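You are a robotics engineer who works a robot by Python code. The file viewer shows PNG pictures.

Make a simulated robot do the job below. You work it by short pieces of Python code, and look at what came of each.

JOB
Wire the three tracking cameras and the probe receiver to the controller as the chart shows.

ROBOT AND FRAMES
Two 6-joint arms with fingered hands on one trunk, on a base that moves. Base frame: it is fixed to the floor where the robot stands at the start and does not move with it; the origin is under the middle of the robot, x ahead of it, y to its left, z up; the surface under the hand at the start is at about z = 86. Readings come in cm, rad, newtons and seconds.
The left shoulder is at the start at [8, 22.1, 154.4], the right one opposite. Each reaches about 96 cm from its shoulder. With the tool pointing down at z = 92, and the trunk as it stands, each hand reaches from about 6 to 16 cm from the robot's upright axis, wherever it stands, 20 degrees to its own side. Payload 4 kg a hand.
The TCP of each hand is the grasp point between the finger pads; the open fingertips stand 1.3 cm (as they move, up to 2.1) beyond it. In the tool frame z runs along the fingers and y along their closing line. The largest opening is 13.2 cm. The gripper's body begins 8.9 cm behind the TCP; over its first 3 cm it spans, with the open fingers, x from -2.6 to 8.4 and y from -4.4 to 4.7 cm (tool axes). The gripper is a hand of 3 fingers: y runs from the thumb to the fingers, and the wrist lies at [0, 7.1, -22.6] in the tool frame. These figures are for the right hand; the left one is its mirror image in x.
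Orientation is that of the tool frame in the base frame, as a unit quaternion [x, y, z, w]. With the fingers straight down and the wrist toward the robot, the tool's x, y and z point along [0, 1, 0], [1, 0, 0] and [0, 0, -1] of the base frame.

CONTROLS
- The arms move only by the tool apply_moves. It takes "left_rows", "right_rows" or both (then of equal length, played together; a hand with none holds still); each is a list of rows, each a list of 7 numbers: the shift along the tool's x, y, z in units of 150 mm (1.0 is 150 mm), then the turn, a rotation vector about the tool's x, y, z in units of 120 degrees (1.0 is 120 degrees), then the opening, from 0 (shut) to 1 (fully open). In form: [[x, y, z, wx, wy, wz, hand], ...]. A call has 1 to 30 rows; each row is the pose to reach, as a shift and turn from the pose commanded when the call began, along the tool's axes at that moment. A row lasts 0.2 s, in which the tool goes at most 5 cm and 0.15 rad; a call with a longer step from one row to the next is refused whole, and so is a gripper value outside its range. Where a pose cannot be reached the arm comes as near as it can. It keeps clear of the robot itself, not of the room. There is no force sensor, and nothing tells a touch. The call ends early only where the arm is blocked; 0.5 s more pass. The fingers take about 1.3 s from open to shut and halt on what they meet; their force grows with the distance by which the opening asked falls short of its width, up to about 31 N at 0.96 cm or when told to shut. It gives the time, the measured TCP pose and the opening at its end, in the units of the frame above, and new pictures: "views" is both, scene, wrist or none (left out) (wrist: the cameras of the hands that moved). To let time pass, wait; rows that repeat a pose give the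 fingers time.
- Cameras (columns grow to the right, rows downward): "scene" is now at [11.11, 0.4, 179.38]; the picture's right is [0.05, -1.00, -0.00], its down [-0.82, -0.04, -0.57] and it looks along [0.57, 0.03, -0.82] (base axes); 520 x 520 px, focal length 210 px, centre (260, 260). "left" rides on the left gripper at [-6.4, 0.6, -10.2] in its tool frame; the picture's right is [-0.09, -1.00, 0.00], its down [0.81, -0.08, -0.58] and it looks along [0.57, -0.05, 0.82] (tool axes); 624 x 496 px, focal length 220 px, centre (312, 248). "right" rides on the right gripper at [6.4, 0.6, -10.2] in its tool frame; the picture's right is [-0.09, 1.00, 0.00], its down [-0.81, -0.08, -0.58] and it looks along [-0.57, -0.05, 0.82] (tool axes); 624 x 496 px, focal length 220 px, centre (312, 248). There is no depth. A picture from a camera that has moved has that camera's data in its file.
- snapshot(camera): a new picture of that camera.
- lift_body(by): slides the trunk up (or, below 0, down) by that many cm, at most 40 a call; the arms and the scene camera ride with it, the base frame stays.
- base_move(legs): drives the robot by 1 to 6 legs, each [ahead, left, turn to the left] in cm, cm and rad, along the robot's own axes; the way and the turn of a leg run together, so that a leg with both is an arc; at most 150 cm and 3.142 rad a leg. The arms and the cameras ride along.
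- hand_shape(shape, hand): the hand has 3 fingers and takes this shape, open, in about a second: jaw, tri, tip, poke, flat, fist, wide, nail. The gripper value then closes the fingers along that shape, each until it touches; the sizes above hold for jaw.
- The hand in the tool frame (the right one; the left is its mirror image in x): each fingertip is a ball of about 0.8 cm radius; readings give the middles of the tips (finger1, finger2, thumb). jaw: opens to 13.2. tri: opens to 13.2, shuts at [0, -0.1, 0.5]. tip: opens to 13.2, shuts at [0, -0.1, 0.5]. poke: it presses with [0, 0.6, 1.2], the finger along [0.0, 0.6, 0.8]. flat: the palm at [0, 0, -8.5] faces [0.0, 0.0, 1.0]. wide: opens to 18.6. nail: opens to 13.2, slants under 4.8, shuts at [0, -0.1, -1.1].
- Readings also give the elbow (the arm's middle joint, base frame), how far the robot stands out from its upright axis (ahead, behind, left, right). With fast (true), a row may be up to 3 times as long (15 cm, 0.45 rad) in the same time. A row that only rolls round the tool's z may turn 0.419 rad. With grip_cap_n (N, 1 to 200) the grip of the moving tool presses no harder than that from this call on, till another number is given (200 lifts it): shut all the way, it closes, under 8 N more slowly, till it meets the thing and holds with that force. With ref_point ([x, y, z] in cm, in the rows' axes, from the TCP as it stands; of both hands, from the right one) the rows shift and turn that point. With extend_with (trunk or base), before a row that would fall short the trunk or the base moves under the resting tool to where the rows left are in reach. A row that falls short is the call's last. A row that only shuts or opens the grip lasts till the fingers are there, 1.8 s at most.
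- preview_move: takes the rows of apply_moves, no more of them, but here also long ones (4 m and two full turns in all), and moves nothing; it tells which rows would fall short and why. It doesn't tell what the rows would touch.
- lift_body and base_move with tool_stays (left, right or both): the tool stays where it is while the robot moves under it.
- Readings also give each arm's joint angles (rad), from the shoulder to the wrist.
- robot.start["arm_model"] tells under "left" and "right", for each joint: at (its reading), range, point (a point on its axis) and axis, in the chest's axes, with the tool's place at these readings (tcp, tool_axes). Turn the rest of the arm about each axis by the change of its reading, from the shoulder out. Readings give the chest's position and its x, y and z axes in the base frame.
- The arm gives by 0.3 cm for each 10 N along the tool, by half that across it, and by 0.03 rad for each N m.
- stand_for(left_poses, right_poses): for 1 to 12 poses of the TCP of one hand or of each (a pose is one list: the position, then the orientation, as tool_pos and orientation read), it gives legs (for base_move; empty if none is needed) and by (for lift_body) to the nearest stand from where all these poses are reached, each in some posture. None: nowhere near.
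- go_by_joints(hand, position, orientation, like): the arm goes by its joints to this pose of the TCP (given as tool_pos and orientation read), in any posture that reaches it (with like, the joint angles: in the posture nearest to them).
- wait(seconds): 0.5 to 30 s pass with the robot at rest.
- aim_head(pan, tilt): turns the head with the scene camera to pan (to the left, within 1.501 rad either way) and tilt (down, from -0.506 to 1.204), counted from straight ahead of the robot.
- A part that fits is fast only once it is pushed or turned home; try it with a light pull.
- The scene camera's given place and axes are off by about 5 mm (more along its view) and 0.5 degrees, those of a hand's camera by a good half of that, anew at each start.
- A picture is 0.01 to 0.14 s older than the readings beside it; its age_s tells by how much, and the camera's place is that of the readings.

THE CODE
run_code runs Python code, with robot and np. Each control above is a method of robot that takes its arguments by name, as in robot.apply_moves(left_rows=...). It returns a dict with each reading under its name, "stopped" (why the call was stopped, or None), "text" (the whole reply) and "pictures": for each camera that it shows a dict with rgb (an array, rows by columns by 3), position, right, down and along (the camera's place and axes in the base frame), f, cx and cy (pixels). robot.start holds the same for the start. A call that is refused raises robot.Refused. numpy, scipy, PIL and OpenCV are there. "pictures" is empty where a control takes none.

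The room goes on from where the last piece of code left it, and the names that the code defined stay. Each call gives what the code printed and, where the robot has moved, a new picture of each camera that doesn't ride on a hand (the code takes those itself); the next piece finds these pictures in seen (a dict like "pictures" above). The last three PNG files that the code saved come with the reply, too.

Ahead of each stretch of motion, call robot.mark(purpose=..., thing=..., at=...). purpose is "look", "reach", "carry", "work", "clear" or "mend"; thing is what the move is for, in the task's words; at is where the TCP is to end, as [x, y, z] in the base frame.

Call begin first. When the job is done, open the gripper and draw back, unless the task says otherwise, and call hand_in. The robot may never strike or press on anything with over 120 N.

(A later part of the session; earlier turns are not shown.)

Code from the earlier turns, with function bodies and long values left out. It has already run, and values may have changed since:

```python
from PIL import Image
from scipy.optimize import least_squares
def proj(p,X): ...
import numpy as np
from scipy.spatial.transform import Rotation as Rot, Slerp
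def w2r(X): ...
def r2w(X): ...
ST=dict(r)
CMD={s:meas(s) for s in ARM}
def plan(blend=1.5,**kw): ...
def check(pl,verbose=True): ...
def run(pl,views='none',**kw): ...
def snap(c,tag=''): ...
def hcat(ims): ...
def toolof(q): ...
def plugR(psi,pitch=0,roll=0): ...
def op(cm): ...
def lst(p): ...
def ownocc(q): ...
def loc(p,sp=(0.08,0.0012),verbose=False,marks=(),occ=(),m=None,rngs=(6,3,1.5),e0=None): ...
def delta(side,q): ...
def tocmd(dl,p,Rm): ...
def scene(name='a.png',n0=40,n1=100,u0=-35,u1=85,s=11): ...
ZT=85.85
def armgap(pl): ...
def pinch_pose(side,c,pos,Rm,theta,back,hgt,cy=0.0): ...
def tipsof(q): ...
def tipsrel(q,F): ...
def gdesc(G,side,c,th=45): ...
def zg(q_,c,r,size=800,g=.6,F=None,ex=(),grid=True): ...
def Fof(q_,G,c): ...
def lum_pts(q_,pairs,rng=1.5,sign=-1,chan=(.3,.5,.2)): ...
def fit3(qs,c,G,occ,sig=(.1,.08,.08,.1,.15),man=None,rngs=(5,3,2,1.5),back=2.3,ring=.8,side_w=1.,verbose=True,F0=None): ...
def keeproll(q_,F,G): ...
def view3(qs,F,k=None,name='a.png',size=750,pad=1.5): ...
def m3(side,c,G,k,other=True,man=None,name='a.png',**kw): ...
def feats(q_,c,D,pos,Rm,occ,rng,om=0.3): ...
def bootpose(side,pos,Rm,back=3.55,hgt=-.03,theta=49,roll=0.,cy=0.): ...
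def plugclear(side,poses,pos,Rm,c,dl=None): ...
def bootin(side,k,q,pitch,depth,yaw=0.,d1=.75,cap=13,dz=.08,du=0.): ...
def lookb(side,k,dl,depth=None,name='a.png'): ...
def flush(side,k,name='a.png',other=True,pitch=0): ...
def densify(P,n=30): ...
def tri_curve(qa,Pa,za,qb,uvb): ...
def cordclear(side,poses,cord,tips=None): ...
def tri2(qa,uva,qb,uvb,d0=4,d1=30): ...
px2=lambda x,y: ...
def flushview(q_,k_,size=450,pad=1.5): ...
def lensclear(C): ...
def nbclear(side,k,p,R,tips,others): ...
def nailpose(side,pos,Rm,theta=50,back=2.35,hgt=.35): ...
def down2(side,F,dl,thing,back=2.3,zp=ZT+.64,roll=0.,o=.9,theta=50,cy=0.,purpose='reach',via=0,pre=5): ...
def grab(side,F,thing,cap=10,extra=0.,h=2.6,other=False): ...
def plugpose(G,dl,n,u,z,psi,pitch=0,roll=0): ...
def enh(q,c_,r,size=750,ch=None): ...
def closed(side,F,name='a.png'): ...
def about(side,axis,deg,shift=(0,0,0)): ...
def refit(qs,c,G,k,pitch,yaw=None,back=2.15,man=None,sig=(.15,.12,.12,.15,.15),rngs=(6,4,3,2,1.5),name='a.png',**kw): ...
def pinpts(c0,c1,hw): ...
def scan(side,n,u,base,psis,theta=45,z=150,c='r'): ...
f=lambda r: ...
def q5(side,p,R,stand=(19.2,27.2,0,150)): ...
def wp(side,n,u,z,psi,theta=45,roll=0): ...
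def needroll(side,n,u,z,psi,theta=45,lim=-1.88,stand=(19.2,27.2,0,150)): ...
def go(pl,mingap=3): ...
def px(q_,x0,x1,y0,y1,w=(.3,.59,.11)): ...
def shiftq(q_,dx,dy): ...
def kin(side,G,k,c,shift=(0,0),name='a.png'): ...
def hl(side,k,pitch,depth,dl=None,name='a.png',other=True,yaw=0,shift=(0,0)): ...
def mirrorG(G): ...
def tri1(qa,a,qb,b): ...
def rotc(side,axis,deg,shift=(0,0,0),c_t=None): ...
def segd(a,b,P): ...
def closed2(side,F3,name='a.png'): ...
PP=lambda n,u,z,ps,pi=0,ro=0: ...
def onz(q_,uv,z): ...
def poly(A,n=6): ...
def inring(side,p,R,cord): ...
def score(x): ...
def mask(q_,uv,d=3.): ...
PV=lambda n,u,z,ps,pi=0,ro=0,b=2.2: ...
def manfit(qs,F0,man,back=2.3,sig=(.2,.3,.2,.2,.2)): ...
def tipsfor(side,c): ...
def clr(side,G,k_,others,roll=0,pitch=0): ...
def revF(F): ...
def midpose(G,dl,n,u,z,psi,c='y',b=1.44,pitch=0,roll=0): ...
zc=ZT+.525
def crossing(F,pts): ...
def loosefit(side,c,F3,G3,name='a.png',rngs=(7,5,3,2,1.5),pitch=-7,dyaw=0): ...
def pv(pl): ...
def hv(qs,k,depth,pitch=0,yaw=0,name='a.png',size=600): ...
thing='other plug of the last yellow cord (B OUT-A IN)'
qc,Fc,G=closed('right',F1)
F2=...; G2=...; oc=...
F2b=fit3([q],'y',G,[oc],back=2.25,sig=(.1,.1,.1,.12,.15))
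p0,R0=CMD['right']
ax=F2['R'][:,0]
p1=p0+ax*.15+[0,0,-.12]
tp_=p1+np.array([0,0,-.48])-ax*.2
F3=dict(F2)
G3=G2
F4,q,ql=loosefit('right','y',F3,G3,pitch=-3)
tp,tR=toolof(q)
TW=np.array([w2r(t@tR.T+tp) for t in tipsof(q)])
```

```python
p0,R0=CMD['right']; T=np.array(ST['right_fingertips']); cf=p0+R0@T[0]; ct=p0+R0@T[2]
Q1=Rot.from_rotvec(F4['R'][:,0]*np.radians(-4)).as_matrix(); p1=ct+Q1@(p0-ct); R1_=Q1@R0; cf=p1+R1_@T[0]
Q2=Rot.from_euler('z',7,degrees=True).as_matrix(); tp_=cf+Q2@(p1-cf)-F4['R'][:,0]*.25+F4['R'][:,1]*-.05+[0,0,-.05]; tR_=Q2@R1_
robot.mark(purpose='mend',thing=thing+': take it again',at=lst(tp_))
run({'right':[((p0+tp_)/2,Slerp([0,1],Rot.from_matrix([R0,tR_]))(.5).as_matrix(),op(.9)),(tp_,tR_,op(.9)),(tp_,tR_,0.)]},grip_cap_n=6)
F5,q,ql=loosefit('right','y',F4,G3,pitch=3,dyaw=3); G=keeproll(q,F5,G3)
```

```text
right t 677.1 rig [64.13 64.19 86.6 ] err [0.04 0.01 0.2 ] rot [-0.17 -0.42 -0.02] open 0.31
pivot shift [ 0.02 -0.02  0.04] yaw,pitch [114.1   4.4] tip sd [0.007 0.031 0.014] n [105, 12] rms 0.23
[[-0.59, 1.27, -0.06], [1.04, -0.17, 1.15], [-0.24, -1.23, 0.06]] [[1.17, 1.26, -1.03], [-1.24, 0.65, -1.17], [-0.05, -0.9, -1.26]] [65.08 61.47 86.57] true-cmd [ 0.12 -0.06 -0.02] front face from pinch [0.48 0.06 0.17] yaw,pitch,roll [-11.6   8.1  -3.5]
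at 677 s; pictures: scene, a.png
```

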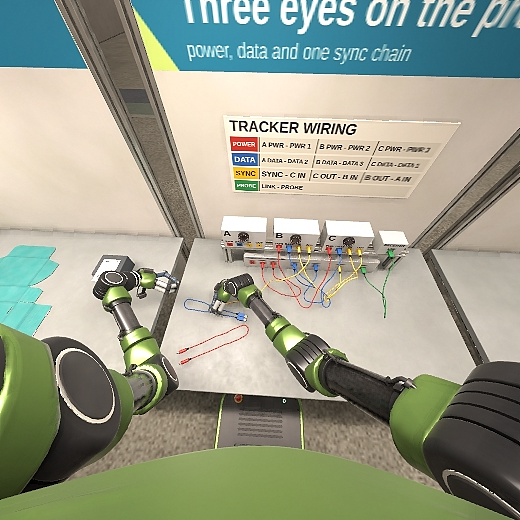

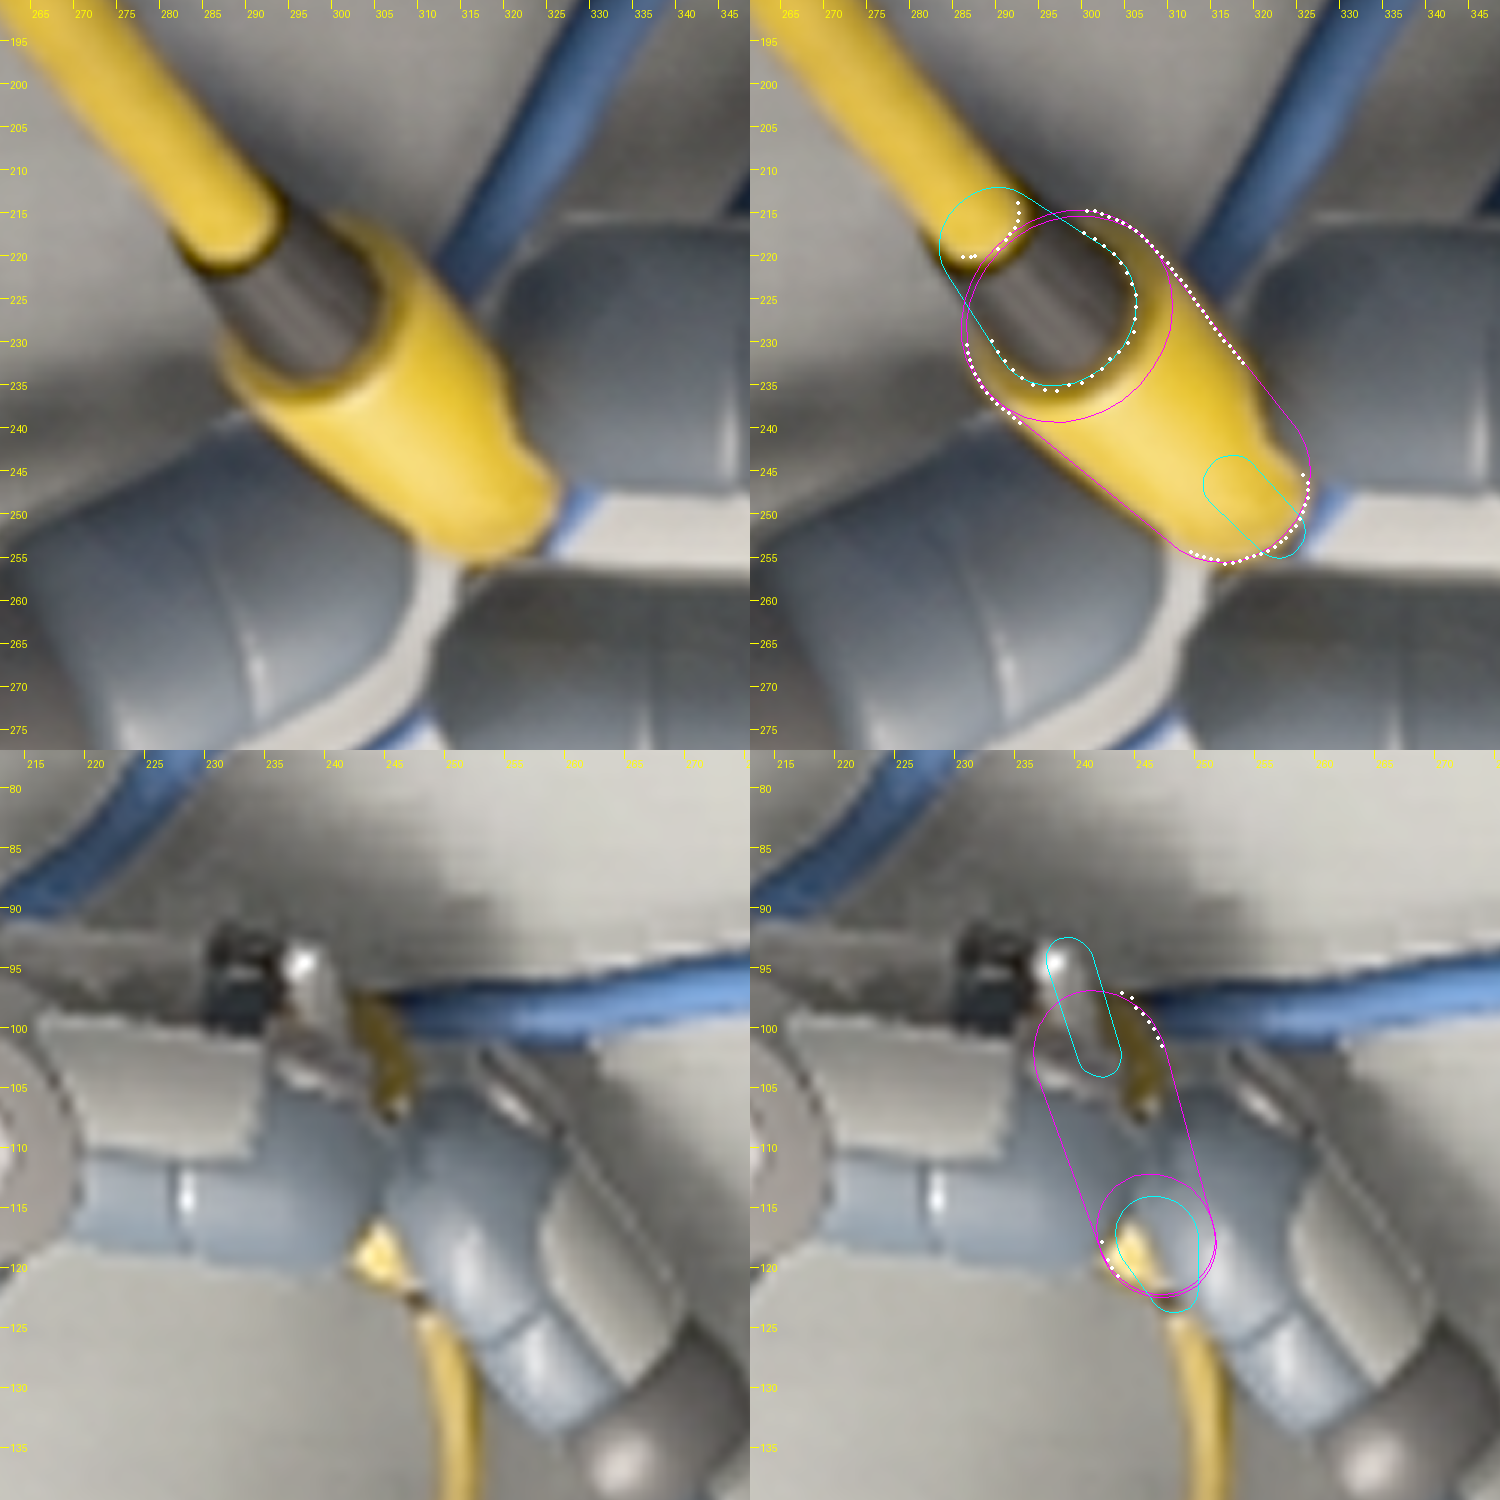

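```python
dl=delta('right',q); dlf=(dl[0]+[0,0,-.1],dl[1])
W=[(*midpose(G,dlf,65.08,61.3,zc+1.2,114,b=2.3,pitch=0),0.,.25),(*midpose(G,dlf,63.7,59.0,zc+1.15,116,b=2.3,pitch=-2),0.,.45),(*midpose(G,dlf,63.65,58.9,zc+.75,116,b=2.3,pitch=-2),0.,.25)]
pl=plan(blend=.7,right=W)
robot.mark(purpose='mend',thing=thing+': rest it on the cord for a deeper grip',at=lst(W[-1][0]))
if check(pl) and armgap(pl)>3:
    run(pl,grip_cap_n=8)
    q=loc(snap('right'),sp=(.15,.002)); ql=loc(snap('left'),sp=(.15,.002),occ=ownocc(q)); oc=ownocc(q)
    F2=fit3([q],'y',G,[oc],back=.5,sig=(.12,.15,.1,.15,.25),rngs=(8,5,3,2,1.5)); G2=keeproll(q,F2,G); print(*gdesc(G2,'right','y'),tipsrel(q,F2).round(2).tolist(),ST['right_fingertips'])
    print('pivot',w2r(F2['pos']-F2['R'][:,0]*2.3).round(2),np.degrees(F2['x'][3:]).round(1))
    c_=proj(ql,F2['pos'][None])[0]
    hcat([zg(q,(312,215),70,800,F=F2),zg(ql,c_+[0,5],35,800,F=F2)]).save('a.png')
```

```text
right rows 6 min margin [1.17 1.47 1.01 2.56 1.07 0.54] max step 0.07 end q [-0.69  0.32  0.    1.16  0.2  -0.94 -2.43]
right t 678.8 rig [62.53 61.61 86.9 ] err [-0.04  0.08  0.09] rot [-0.02 -0.26 -0.16] open 0.18
pivot shift [ 0.03 -0.03 -0.06] yaw,pitch [118.3  -1.1] tip sd [0.02  0.056 0.027] n [107] rms 0.3
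front face from pinch [0.45 0.07 0.1 ] yaw,pitch,roll [-9.1  8.6 -3.9] [[-0.49, 1.28, 0.09], [1.08, -0.3, 1.19], [-0.31, -1.32, -0.01]] [[1.17, 1.26, -1.03], [-1.24, 0.65, -1.17], [-0.02, -1.01, -1.26]]
pivot [63.83 58.93 87.34] [118.3  -1.1   0. ]
at 679 s; pictures: scene, a.png
```

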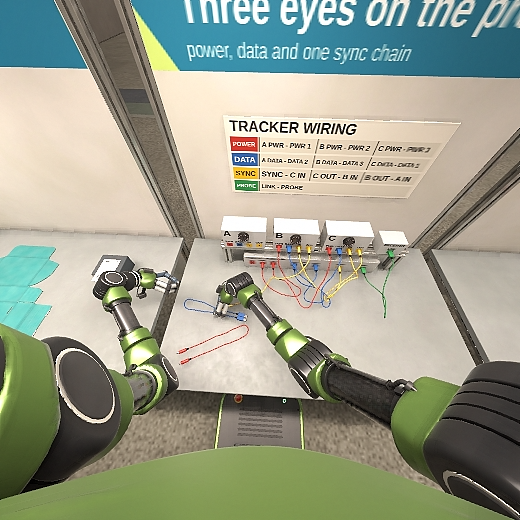

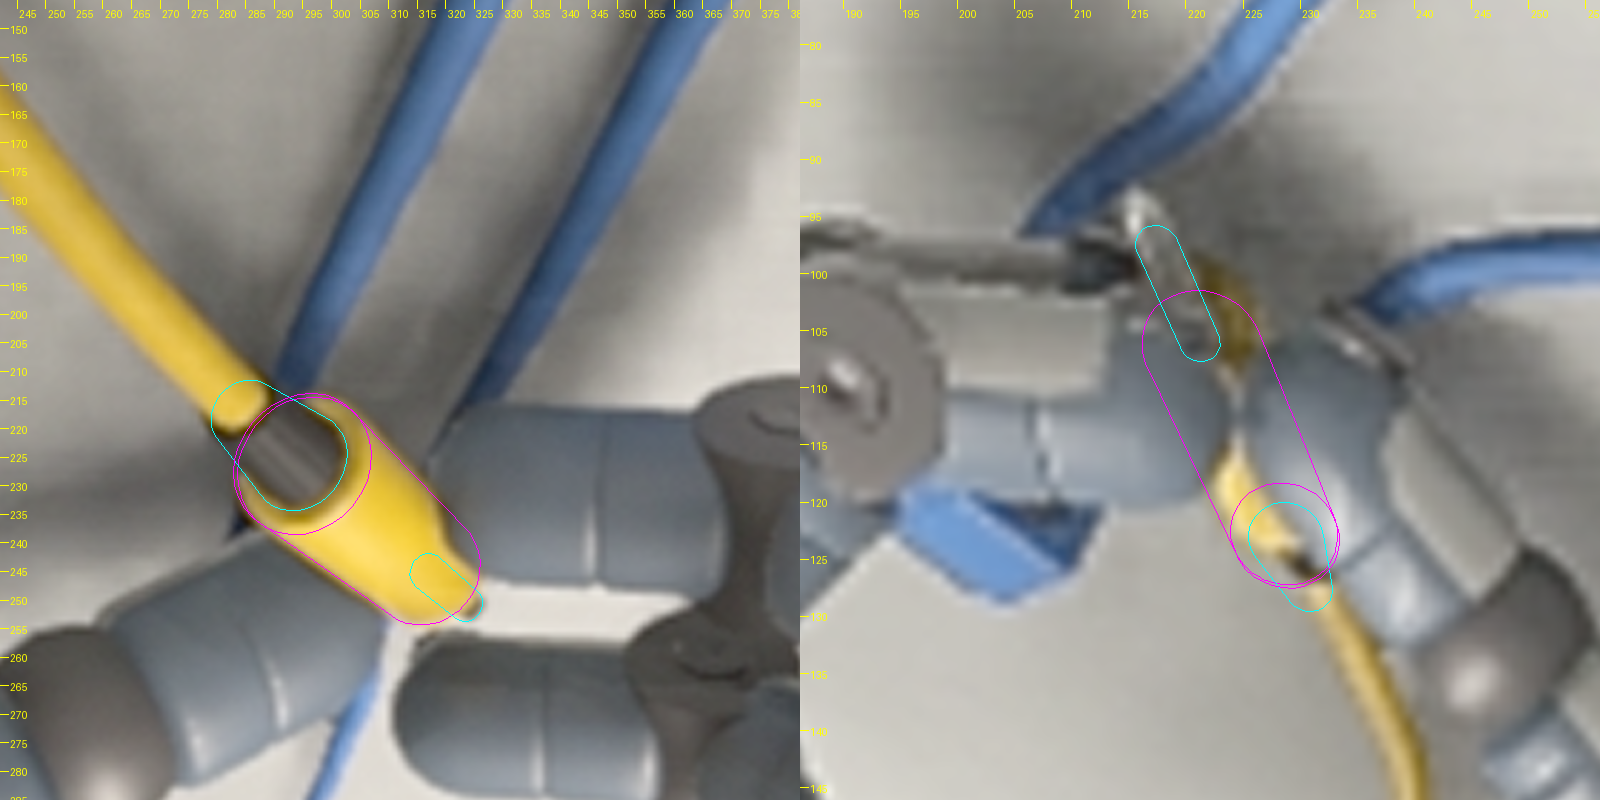

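```python
def offq(q_,d): q2=dict(q_); q2['position']=q_['position']+d; q2['_cache']={}; return q2
ru=[(323,152),(312,175),(302,193),(293,212),(283,237.5),(305,268),(298,284)]; rl=[(361,152),(350,172),(338,192),(326,213)]
lu=[(236,103.8),(240,100.7),(245,99),(255,98.3)]; ll=[(207,95.5),(213,91),(219,86.5),(224,82),(228,77)]
def segdist(P,C):
    D=densify(np.array(C)*20)/20; return np.linalg.norm(P[:,None]-D[None],axis=2).min(1)
def res(d):
    q2=offq(q,r2w(d)); A=np.array([w2r(onz(q2,u_,ZT+.22))[:2] for u_ in ru]); B=np.array([w2r(onz(ql,u_,ZT+.22))[:2] for u_ in lu])
    A2=np.array([w2r(onz(q2,u_,ZT+.22))[:2] for u_ in rl]); B2=np.array([w2r(onz(ql,u_,ZT+.22))[:2] for u_ in ll])
    Ft=w2r(F2['pos']+r2w(d)); tip=F2['pos']+r2w(d)+F2['R'][:,0]*1.2; e=proj(ql,tip[None])[0]-[215.7,94.6]
    return np.r_[segdist(B[:3],A)/.08,e/.7,d/.25]
so=least_squares(res,np.zeros(3)+.01); print(so.x.round(2),so.fun.round(1))
q2=offq(q,r2w(so.x)); F2c=dict(F2); F2c['pos']=F2['pos']+r2w(so.x)
print(np.array([w2r(onz(q2,u_,ZT+.22))[:2] for u_ in ru]).round(2),np.array([w2r(onz(ql,u_,ZT+.22))[:2] for u_ in lu]).round(2),np.array([w2r(onz(q2,u_,ZT+.22))[:2] for u_ in rl]).round(2),np.array([w2r(onz(ql,u_,ZT+.22))[:2] for u_ in ll]).round(2))
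print(crossing(F2c,[onz(q2,u_,ZT+.22) for u_ in ru[2:5]]),w2r(F2c['pos']-F2c['R'][:,0]*2.3).round(2))
```

```text
[-0.04  0.79  0.17] [ 1.   0.7  4.1  2.6  1.3 -0.2  3.2  0.7]
[[62.46 57.12]
 [62.79 58.15]
 [63.17 59.09]
 [63.56 60.3 ]
 [64.1  62.41]
 [62.31 68.2 ]
 [62.75 71.69]] [[63.8  60.9 ]
 [63.96 62.07]
 [64.24 63.07]
 [64.89 64.5 ]] [[60.69 57.48]
 [60.92 58.48]
 [61.25 59.65]
 [61.63 61.16]] [[61.05 57.86]
 [61.46 59.81]
 [61.83 61.55]
 [62.08 62.98]
 [62.23 64.23]]
('back', np.float64(1.71), 'angle', np.float64(136.0), [[-2.56, 0.84], [-1.68, -0.07], [-0.08, -1.55]]) [63.79 59.72 87.51]
at 679 s; pictures: none, as the robot has not moved
```

```python
ru=ru[:5]; rl=rl[:4]+[(305,268),(298,284)]
def pl_(P,C):
    C=np.array(C); out=[]
    for p in P:
        i=np.clip(np.searchsorted(C[:,1],p[1])-1,0,len(C)-2); t=(p[1]-C[i,1])/(C[i+1,1]-C[i,1]); out.append(p[0]-(C[i,0]+t*(C[i+1,0]-C[i,0])))
    return np.array(out)
def res(d):
    q2=offq(q,r2w(d)); A=np.array([w2r(onz(q2,u_,ZT+.22))[:2] for u_ in ru]); B=np.array([w2r(onz(ql,u_,ZT+.22))[:2] for u_ in lu])
    A2=np.array([w2r(onz(q2,u_,ZT+.22))[:2] for u_ in rl]); B2=np.array([w2r(onz(ql,u_,ZT+.22))[:2] for u_ in ll])
    tip=F2['pos']+r2w(d)+F2['R'][:,0]*1.2; e=proj(ql,tip[None])[0]-[215.7,94.6]
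    return np.r_[pl_(B[:2],A)/.1,pl_(B2[:3],A2)/.1,e/.7,d/.2]
print(res(np.zeros(3)).round(1)); so=least_squares(res,np.zeros(3)); print(so.x.round(2),so.fun.round(1))
q2=offq(q,r2w(so.x)); F2c=dict(F2); F2c['pos']=F2['pos']+r2w(so.x)
print(crossing(F2c,[onz(q2,u_,ZT+.22) for u_ in ru[2:5]]),w2r(F2c['pos']-F2c['R'][:,0]*2.3).round(2))
print(crossing(F2,[onz(q,u_,ZT+.22) for u_ in ru[2:5]]))
```

```text
[-3.  -4.4 -1.6 -2.7 -1.1  2.6  4.3  0.   0.   0. ]
[-0.23  0.18 -0.04] [-0.4 -1.8  0.8 -0.3  1.1 -0.2  0.1 -1.2  0.9 -0.2]
('back', np.float64(1.95), 'angle', np.float64(136.0), [[-2.83, 0.88], [-1.99, -0.01], [-0.44, -1.43]]) [63.59 59.1  87.3 ]
('back', np.float64(1.91), 'angle', np.float64(136.0), [[-2.78, 0.87], [-1.93, -0.02], [-0.38, -1.46]])
at 679 s; pictures: none, as the robot has not moved
```

```python
p0,R0=CMD['right']; dl=delta('right',q); ax=F2['R'][:,0]; piv=F2['pos']-ax*2.35-dl[0]
Q=Rot.from_rotvec(-F2['R'][:,1]*np.radians(8)).as_matrix(); p1=piv+Q@(p0-piv)+ax*.42+[0,0,-.5]; R1_=Q@R0
robot.mark(purpose='mend',thing=thing+': rest it on the cord for a deeper grip',at=lst(p1))
pl=plan(blend=.5,right=[(p1,R1_,0.,.3)]); run(pl)
q=loc(snap('right'),sp=(.15,.002)); ql=loc(snap('left'),sp=(.15,.002),occ=ownocc(q)); oc=ownocc(q)
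F3=fit3([q],'y',G2,[oc],back=.5,sig=(.12,.15,.1,.15,.25),rngs=(6,4,3,2,1.5)); G3=keeproll(q,F3,G2); print(*gdesc(G3,'right','y'),tipsrel(q,F3).round(2).tolist(),ST['right_fingertips'])
print('pivot',w2r(F3['pos']-F3['R'][:,0]*2.3).round(2),np.degrees(F3['x'][3:]).round(1),w2r(delta('right',q)[0]-dl[0]).round(2))
c_=proj(ql,F3['pos'][None])[0]
hcat([zg(q,(305,220),60,800,F=F3),zg(ql,c_+[0,5],35,800,F=F3)]).save('a.png')
```

```text
right t 680.2 rig [62.33 61.81 86.67] err [-0.03 -0.12 -0.03] rot [-0.08 -0.12 -0.32] open 0.23
pivot shift [-0.   -0.09  0.08] yaw,pitch [116.8   4.4] tip sd [0.023 0.062 0.021] n [109] rms 0.28
front face from pinch [0.38 0.12 0.16] yaw,pitch,roll [-10.7   6.5  -3.6] [[-0.46, 1.24, 0.01], [1.11, -0.31, 1.16], [-0.16, -1.25, -0.1]] [[1.17, 1.26, -1.03], [-1.24, 0.65, -1.17], [-0.01, -0.9, -1.22]]
pivot [63.64 58.96 86.82] [116.8   4.4   0. ] [ 0.05 -0.22 -0.18]
at 680 s; pictures: scene, a.png
```

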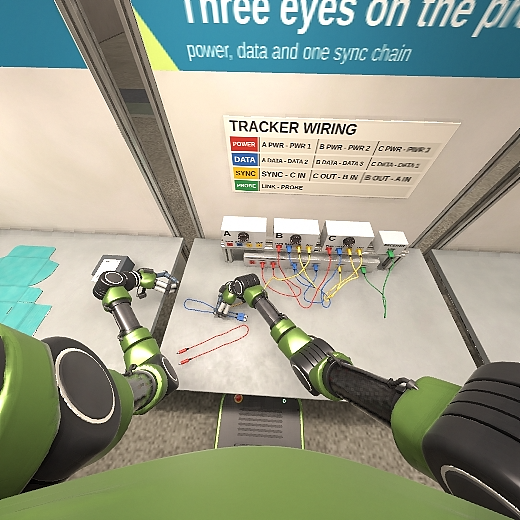

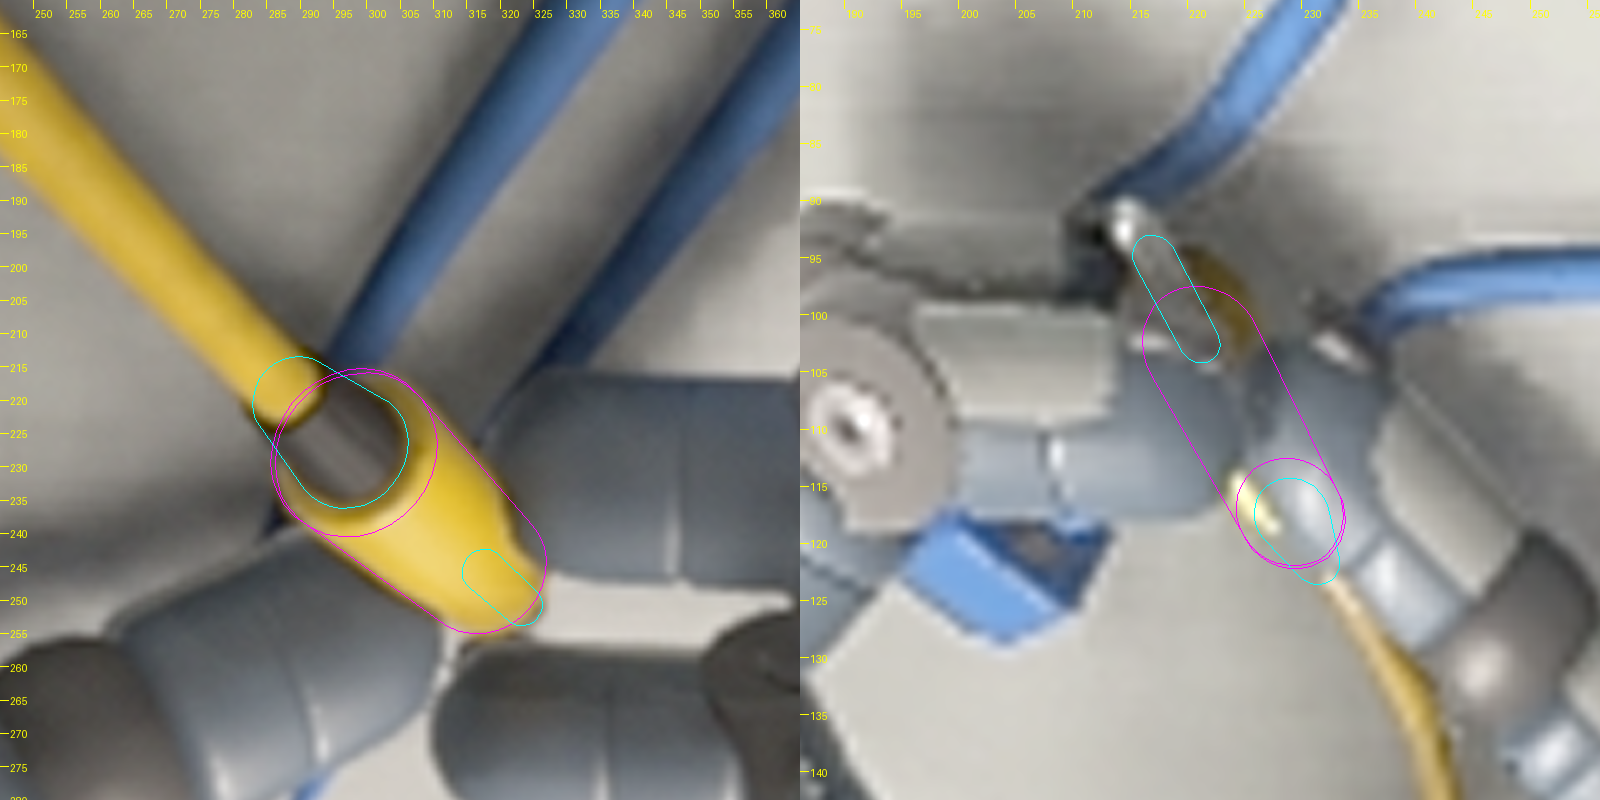

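```python
print(crossing(F3,[onz(q,u_,ZT+.22) for u_ in [(304.5,203),(298.7,212),(285,239)]]))
p0,R0=CMD['right']; hx=np.r_[F3['R'][:2,0],0]; hx/=np.linalg.norm(hx); hy=np.cross([0,0,1],hx)
pa=p0+[0,0,.25]-hx*.2; pb=p0+[0,0,.3]-hx*1.0; pc=p0+[0,0,.1]-hx*1.75
robot.mark(purpose='mend',thing=thing+': deeper grip',at=lst(pc))
run({'right':[(p0,R0,op(1.05)),(pa,R0,op(1.05)),(pb,R0,op(1.05)),(pc,R0,op(1.05))]})
F4,q,ql=loosefit('right','y',F3,G3,pitch=-5)
```

```text
('back', np.float64(2.21), 'angle', np.float64(139.0), [[-3.01, 0.72], [-2.58, 0.28], [-0.75, -1.24]])
right t 682.1 rig [63.1  60.42 86.97] err [-0.04  0.05  0.17] rot [-0.05 -0.31 -0.29] open 1.18
pivot shift [ 0.77 -0.77 -0.13] yaw,pitch [105.7  -9.3] tip sd [0.012 0.042 0.019] n [115, 40] rms 0.32
[[-1.4, 1.71, 0.76], [0.23, 1.06, 2.38], [-0.55, -1.34, 0.51]] [[1.18, 1.3, -1.07], [-1.21, 1.25, -1.03], [0.0, -1.6, -1.22]] [64.41 58.19 86.69] true-cmd [0.28 0.02 0.12] front face from pinch [ 0.69 -0.66 -0.75] yaw,pitch,roll [-22.8  -6.5  -3.6]
at 682 s; pictures: scene, a.png
```

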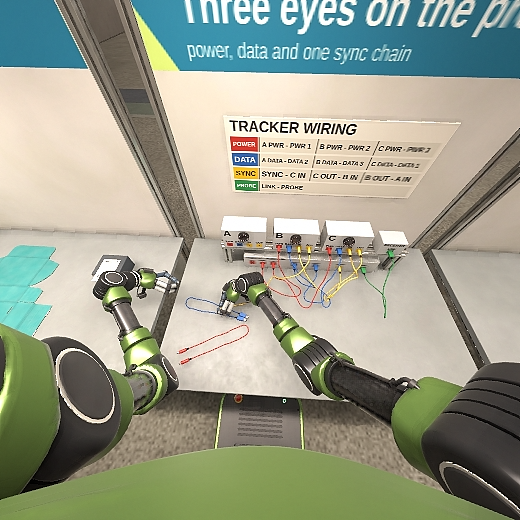

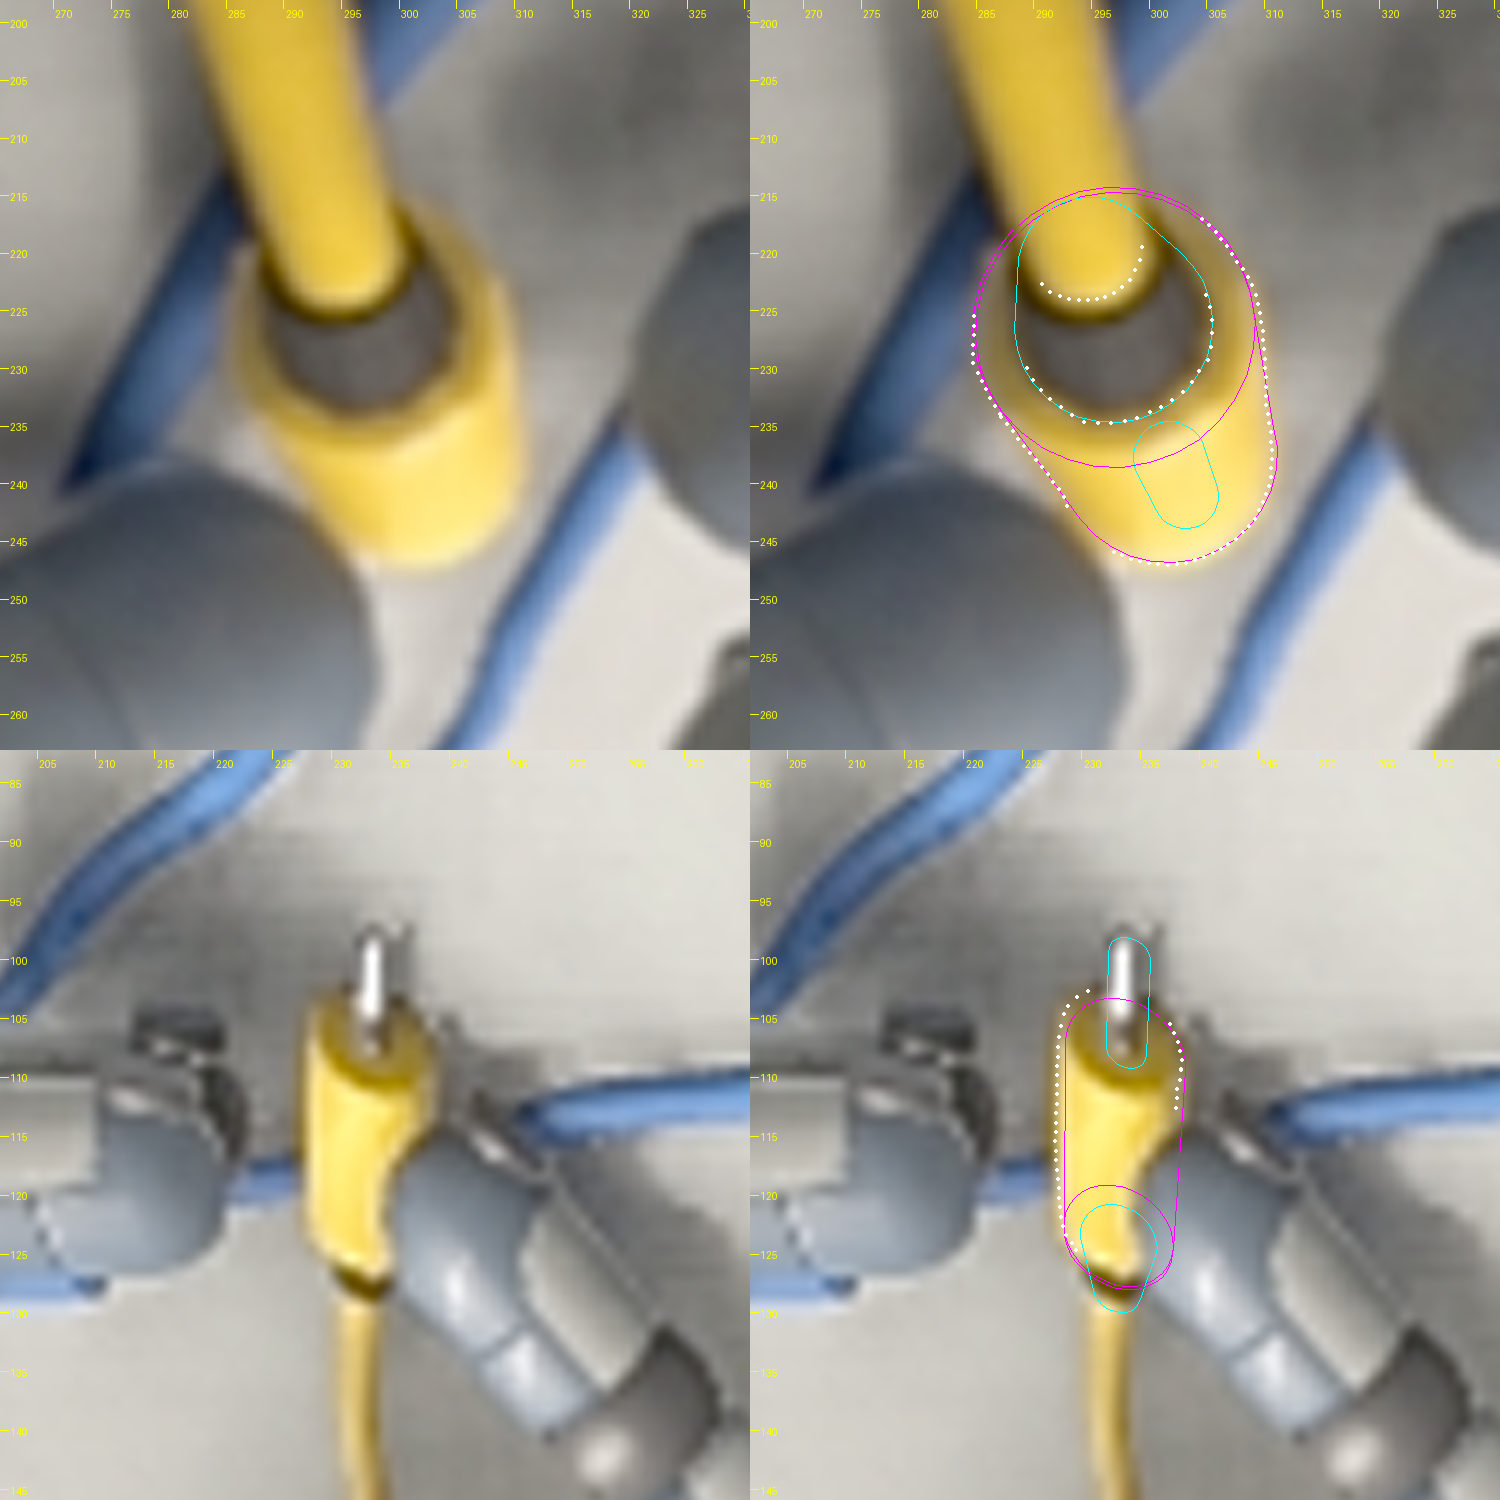

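```python
print(crossing(F4,[onz(q,u_,ZT+.22) for u_ in [(301,201),(283,222),(276,235)]]))
print(crossing(F4,[onz(ql,u_,ZT+.22) for u_ in [(223,118.8),(247,113.5),(258,112.2)]]))
tp,tR=toolof(q); TW=np.array([w2r(t@tR.T+tp) for t in tipsof(q)]); print(TW.round(2)-[0,0,ZT], w2r(F4['pos']).round(2)-[0,0,ZT])
zg(q,(305,215),70,900,F=F4).save('a.png')
```

```text
('back', np.float64(2.72), 'angle', np.float64(140.0), [[-3.37, 0.61], [-2.31, -0.48], [-1.31, -1.12]])
('back', np.float64(2.25), 'angle', np.float64(147.0), [[-5.06, 1.81], [0.01, -1.4], [1.68, -2.61]])
[[62.49 58.71  1.44]
 [62.61 60.68  2.78]
 [65.22 60.3   1.07]] [63.8  60.38  0.47]
at 682 s; pictures: a.png
```

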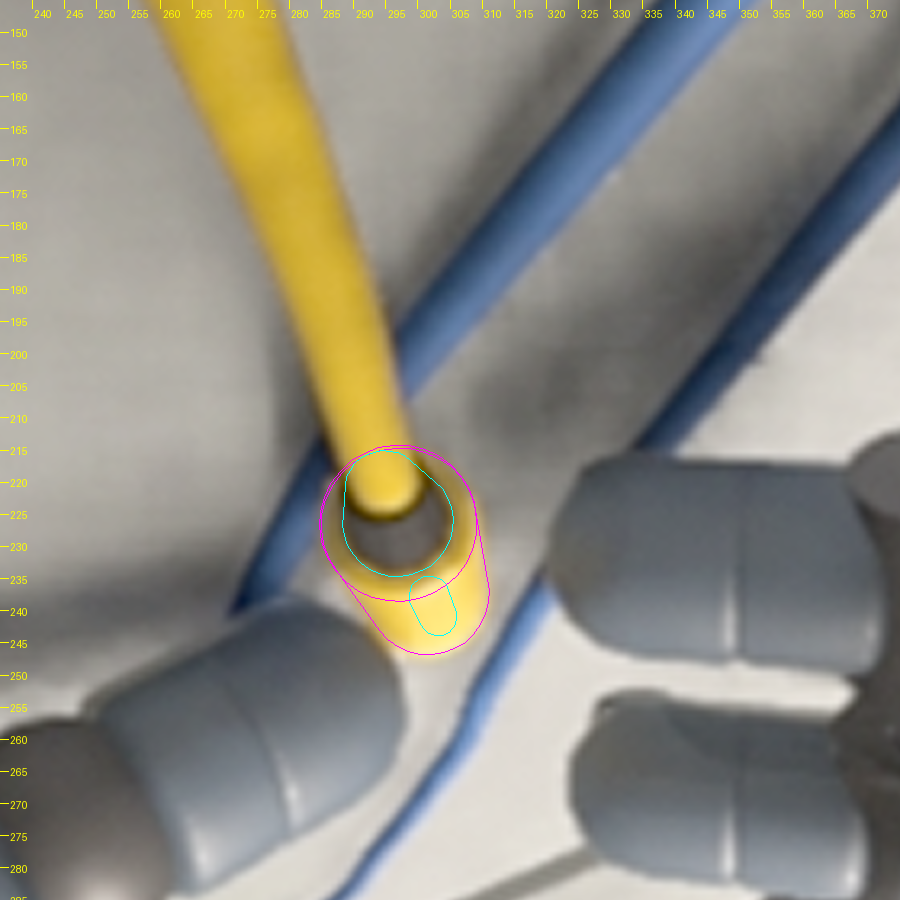

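```python
p0,R0=CMD['right']; dl=delta('right',q); pin=F4['pos']-F4['R'][:,0]*2.2; pin[2]=ZT+1.85
gp,gR=tocmd(dl,*pinch_pose('right','y',pin,plugR(F4['x'][3]+np.radians(13),0,np.radians(0)),47,0,0,.05))
robot.mark(purpose='mend',thing=thing+': deeper grip',at=lst(gp))
run(plan(blend=.5,right=[(p0+[0,0,.7],R0,op(1.1),.15),(gp,gR,op(1.1),.3)]))
F5,q,ql=loosefit('right','y',F4,G3,pitch=-9)
zg(q,(305,215),70,900,F=F5).save('b.png')
```

```text
right t 684.1 rig [64.   59.27 87.51] err [0.   0.04 0.08] rot [-0.22 -0.2  -0.24] open 1.05
pivot shift [-0.01 -0.36 -0.01] yaw,pitch [103.   -8.5] tip sd [0.008 0.048 0.017] n [104, 52] rms 0.35
[[-2.58, 1.5, 0.96], [-1.15, 0.69, 2.7], [-2.09, -1.48, 0.87]] [[1.18, 1.3, -1.07], [-1.21, 1.25, -1.03], [0.01, -1.43, -1.2]] [64.4  57.83 86.68] true-cmd [ 0.17 -0.34  0.03] front face from pinch [ 2.02 -0.63 -1.33] yaw,pitch,roll [-15.7 -10.6  -3.8]
at 684 s; pictures: scene, a.png, b.png
```

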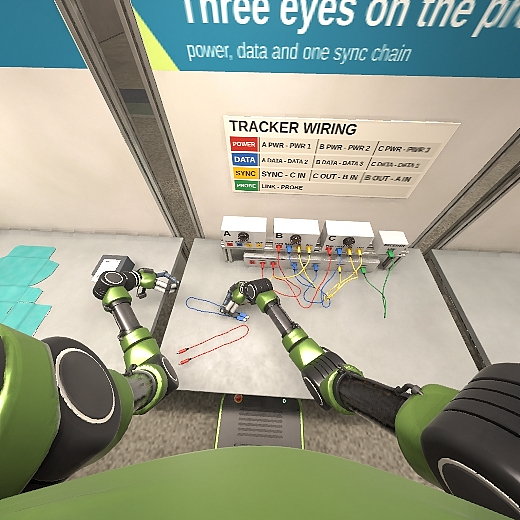

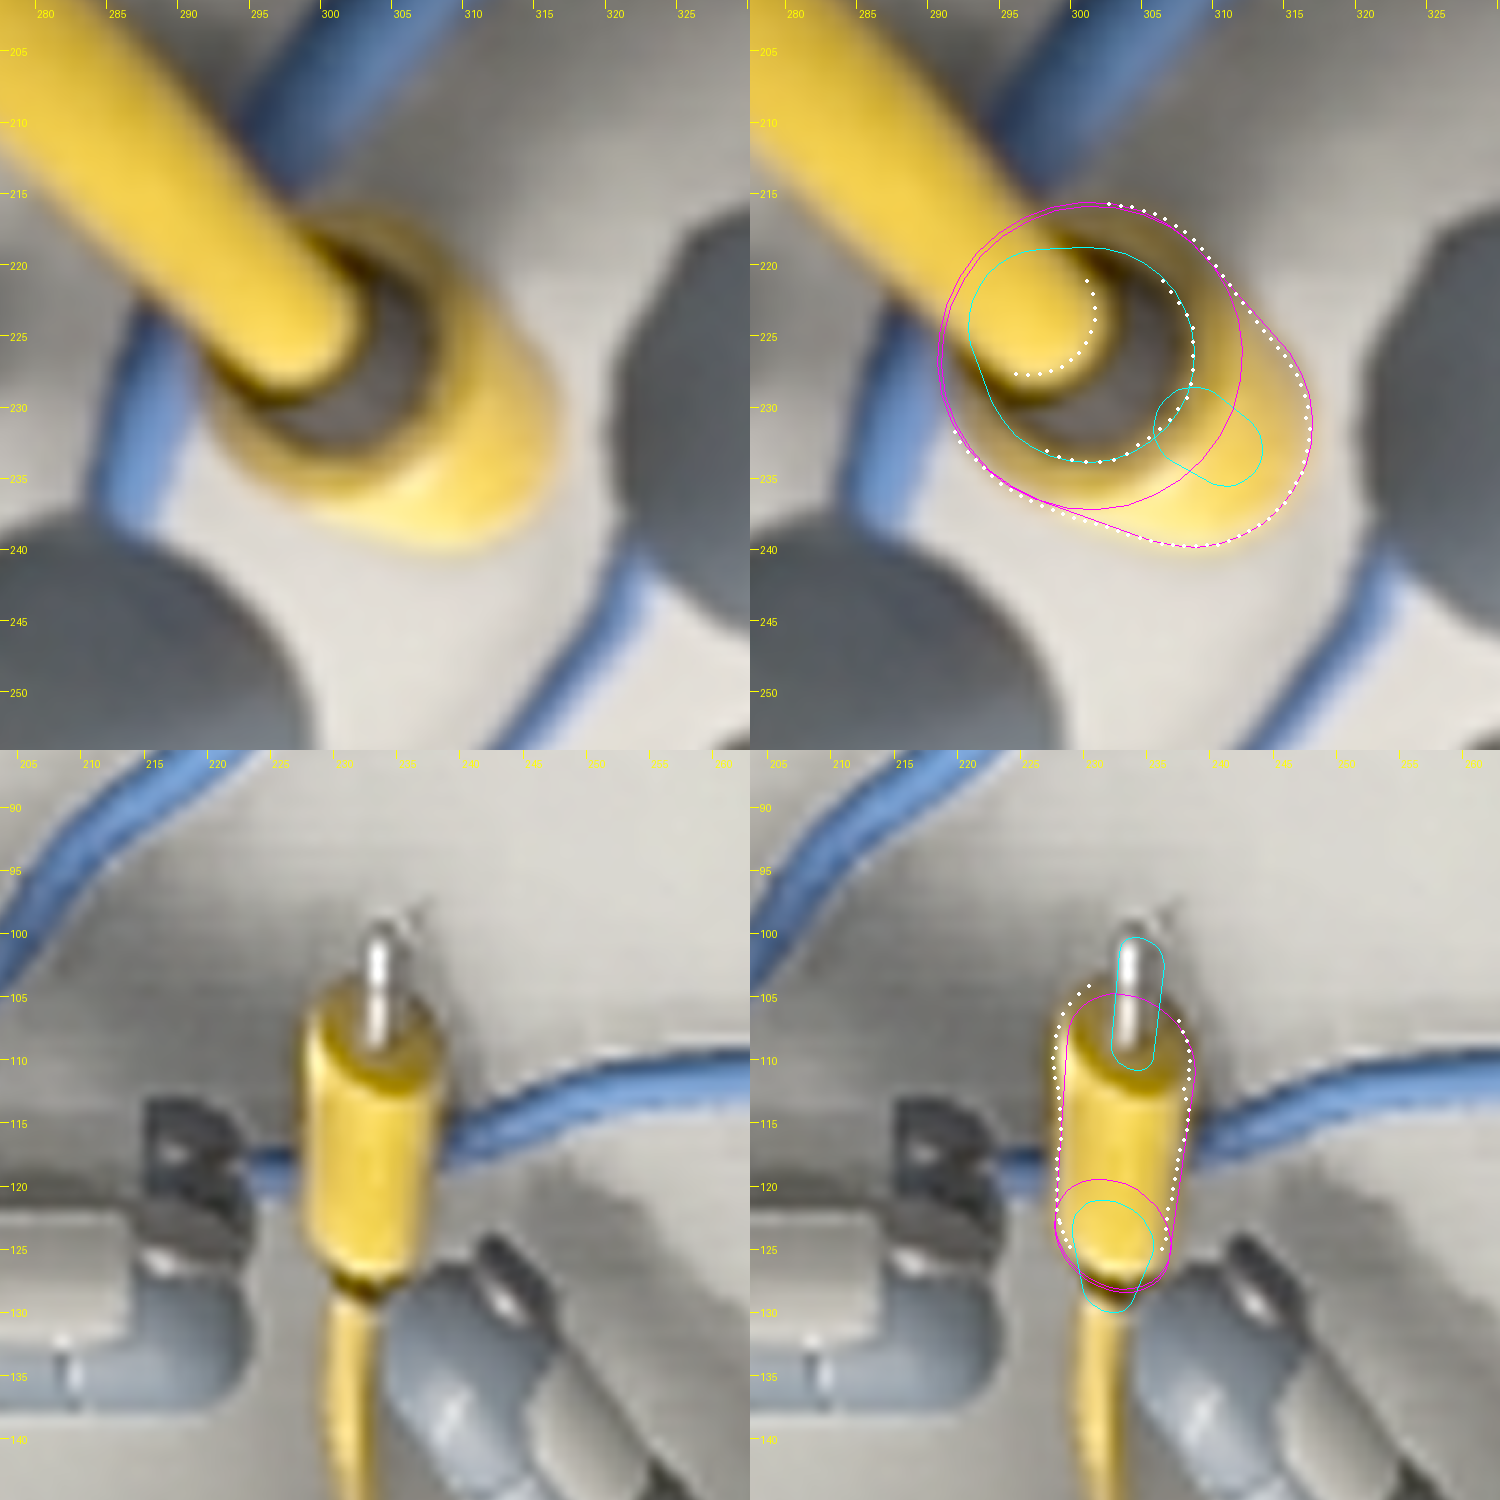

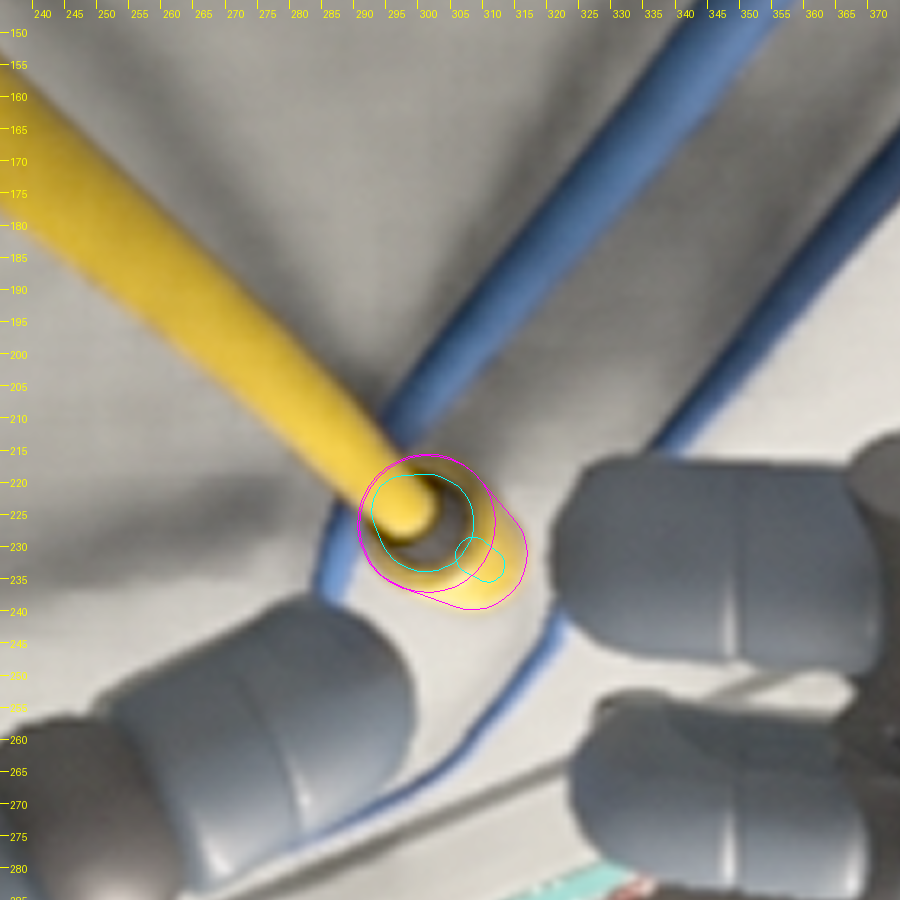

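```python
SP=np.array([onz(q,u_,ZT+.22) for u_ in [(318,184),(303,204),(297,212),(288,226),(286,237)]]); print(crossing(F5,SP))
SPd=np.vstack([np.linspace(a,b,20) for a,b in zip(SP[:-1],SP[1:])])
tp,tR=toolof(q); TW=tipsof(q)@tR.T+tp
for back in (0,.15,-.15):
    d=F5['R']@np.array([-back,0,-.9]); print(back,[(round(float(np.linalg.norm(SPd-(t+d),axis=1).min()-1.02),2),round(t[2]+d[2]-ZT,2)) for t in TW[[0,2]]])
```

```text
('back', np.float64(2.64), 'angle', np.float64(147.0), [[-4.73, 1.52], [-3.57, 0.57], [-3.02, 0.11], [-1.78, -0.77], [-0.13, -1.42]])
0 [(0.53, np.float64(0.93)), (-0.08, np.float64(0.77))]
0.15 [(0.45, np.float64(0.95)), (-0.01, np.float64(0.79))]
-0.15 [(0.6, np.float64(0.91)), (-0.13, np.float64(0.75))]
at 684 s; pictures: none, as the robot has not moved
```

```python
tp_,tR_=rotc('right',F5['R'][:,0],-4,shift=F5['R']@np.array([-.02,-.02,-.87]))
robot.mark(purpose='mend',thing=thing+': deeper grip',at=lst(tp_))
run(plan(blend=.4,right=[(tp_,tR_,op(1.05),.15)]))
F6,q,ql=loosefit('right','y',F5,G3,pitch=-8.5)
```

```text
right t 685.6 rig [64.13 59.01 86.6 ] err [ 0.07 -0.09  0.04] rot [-0.11 -0.08 -0.32] open 1.08
pivot shift [0.   0.19 0.08] yaw,pitch [104.5  -8.9] tip sd [0.011 0.059 0.018] n [82, 44] rms 0.35
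[[-2.62, 1.45, 0.02], [-1.23, 0.72, 1.82], [-2.2, -1.5, 0.17]] [[1.18, 1.3, -1.07], [-1.21, 1.25, -1.03], [-0.03, -1.38, -1.21]] [64.4  58.03 86.76] true-cmd [ 0.21 -0.2   0.16] front face from pinch [ 2.29 -0.56 -0.52] yaw,pitch,roll [-14.  -10.7  -3.8]
at 686 s; pictures: scene, a.png
```

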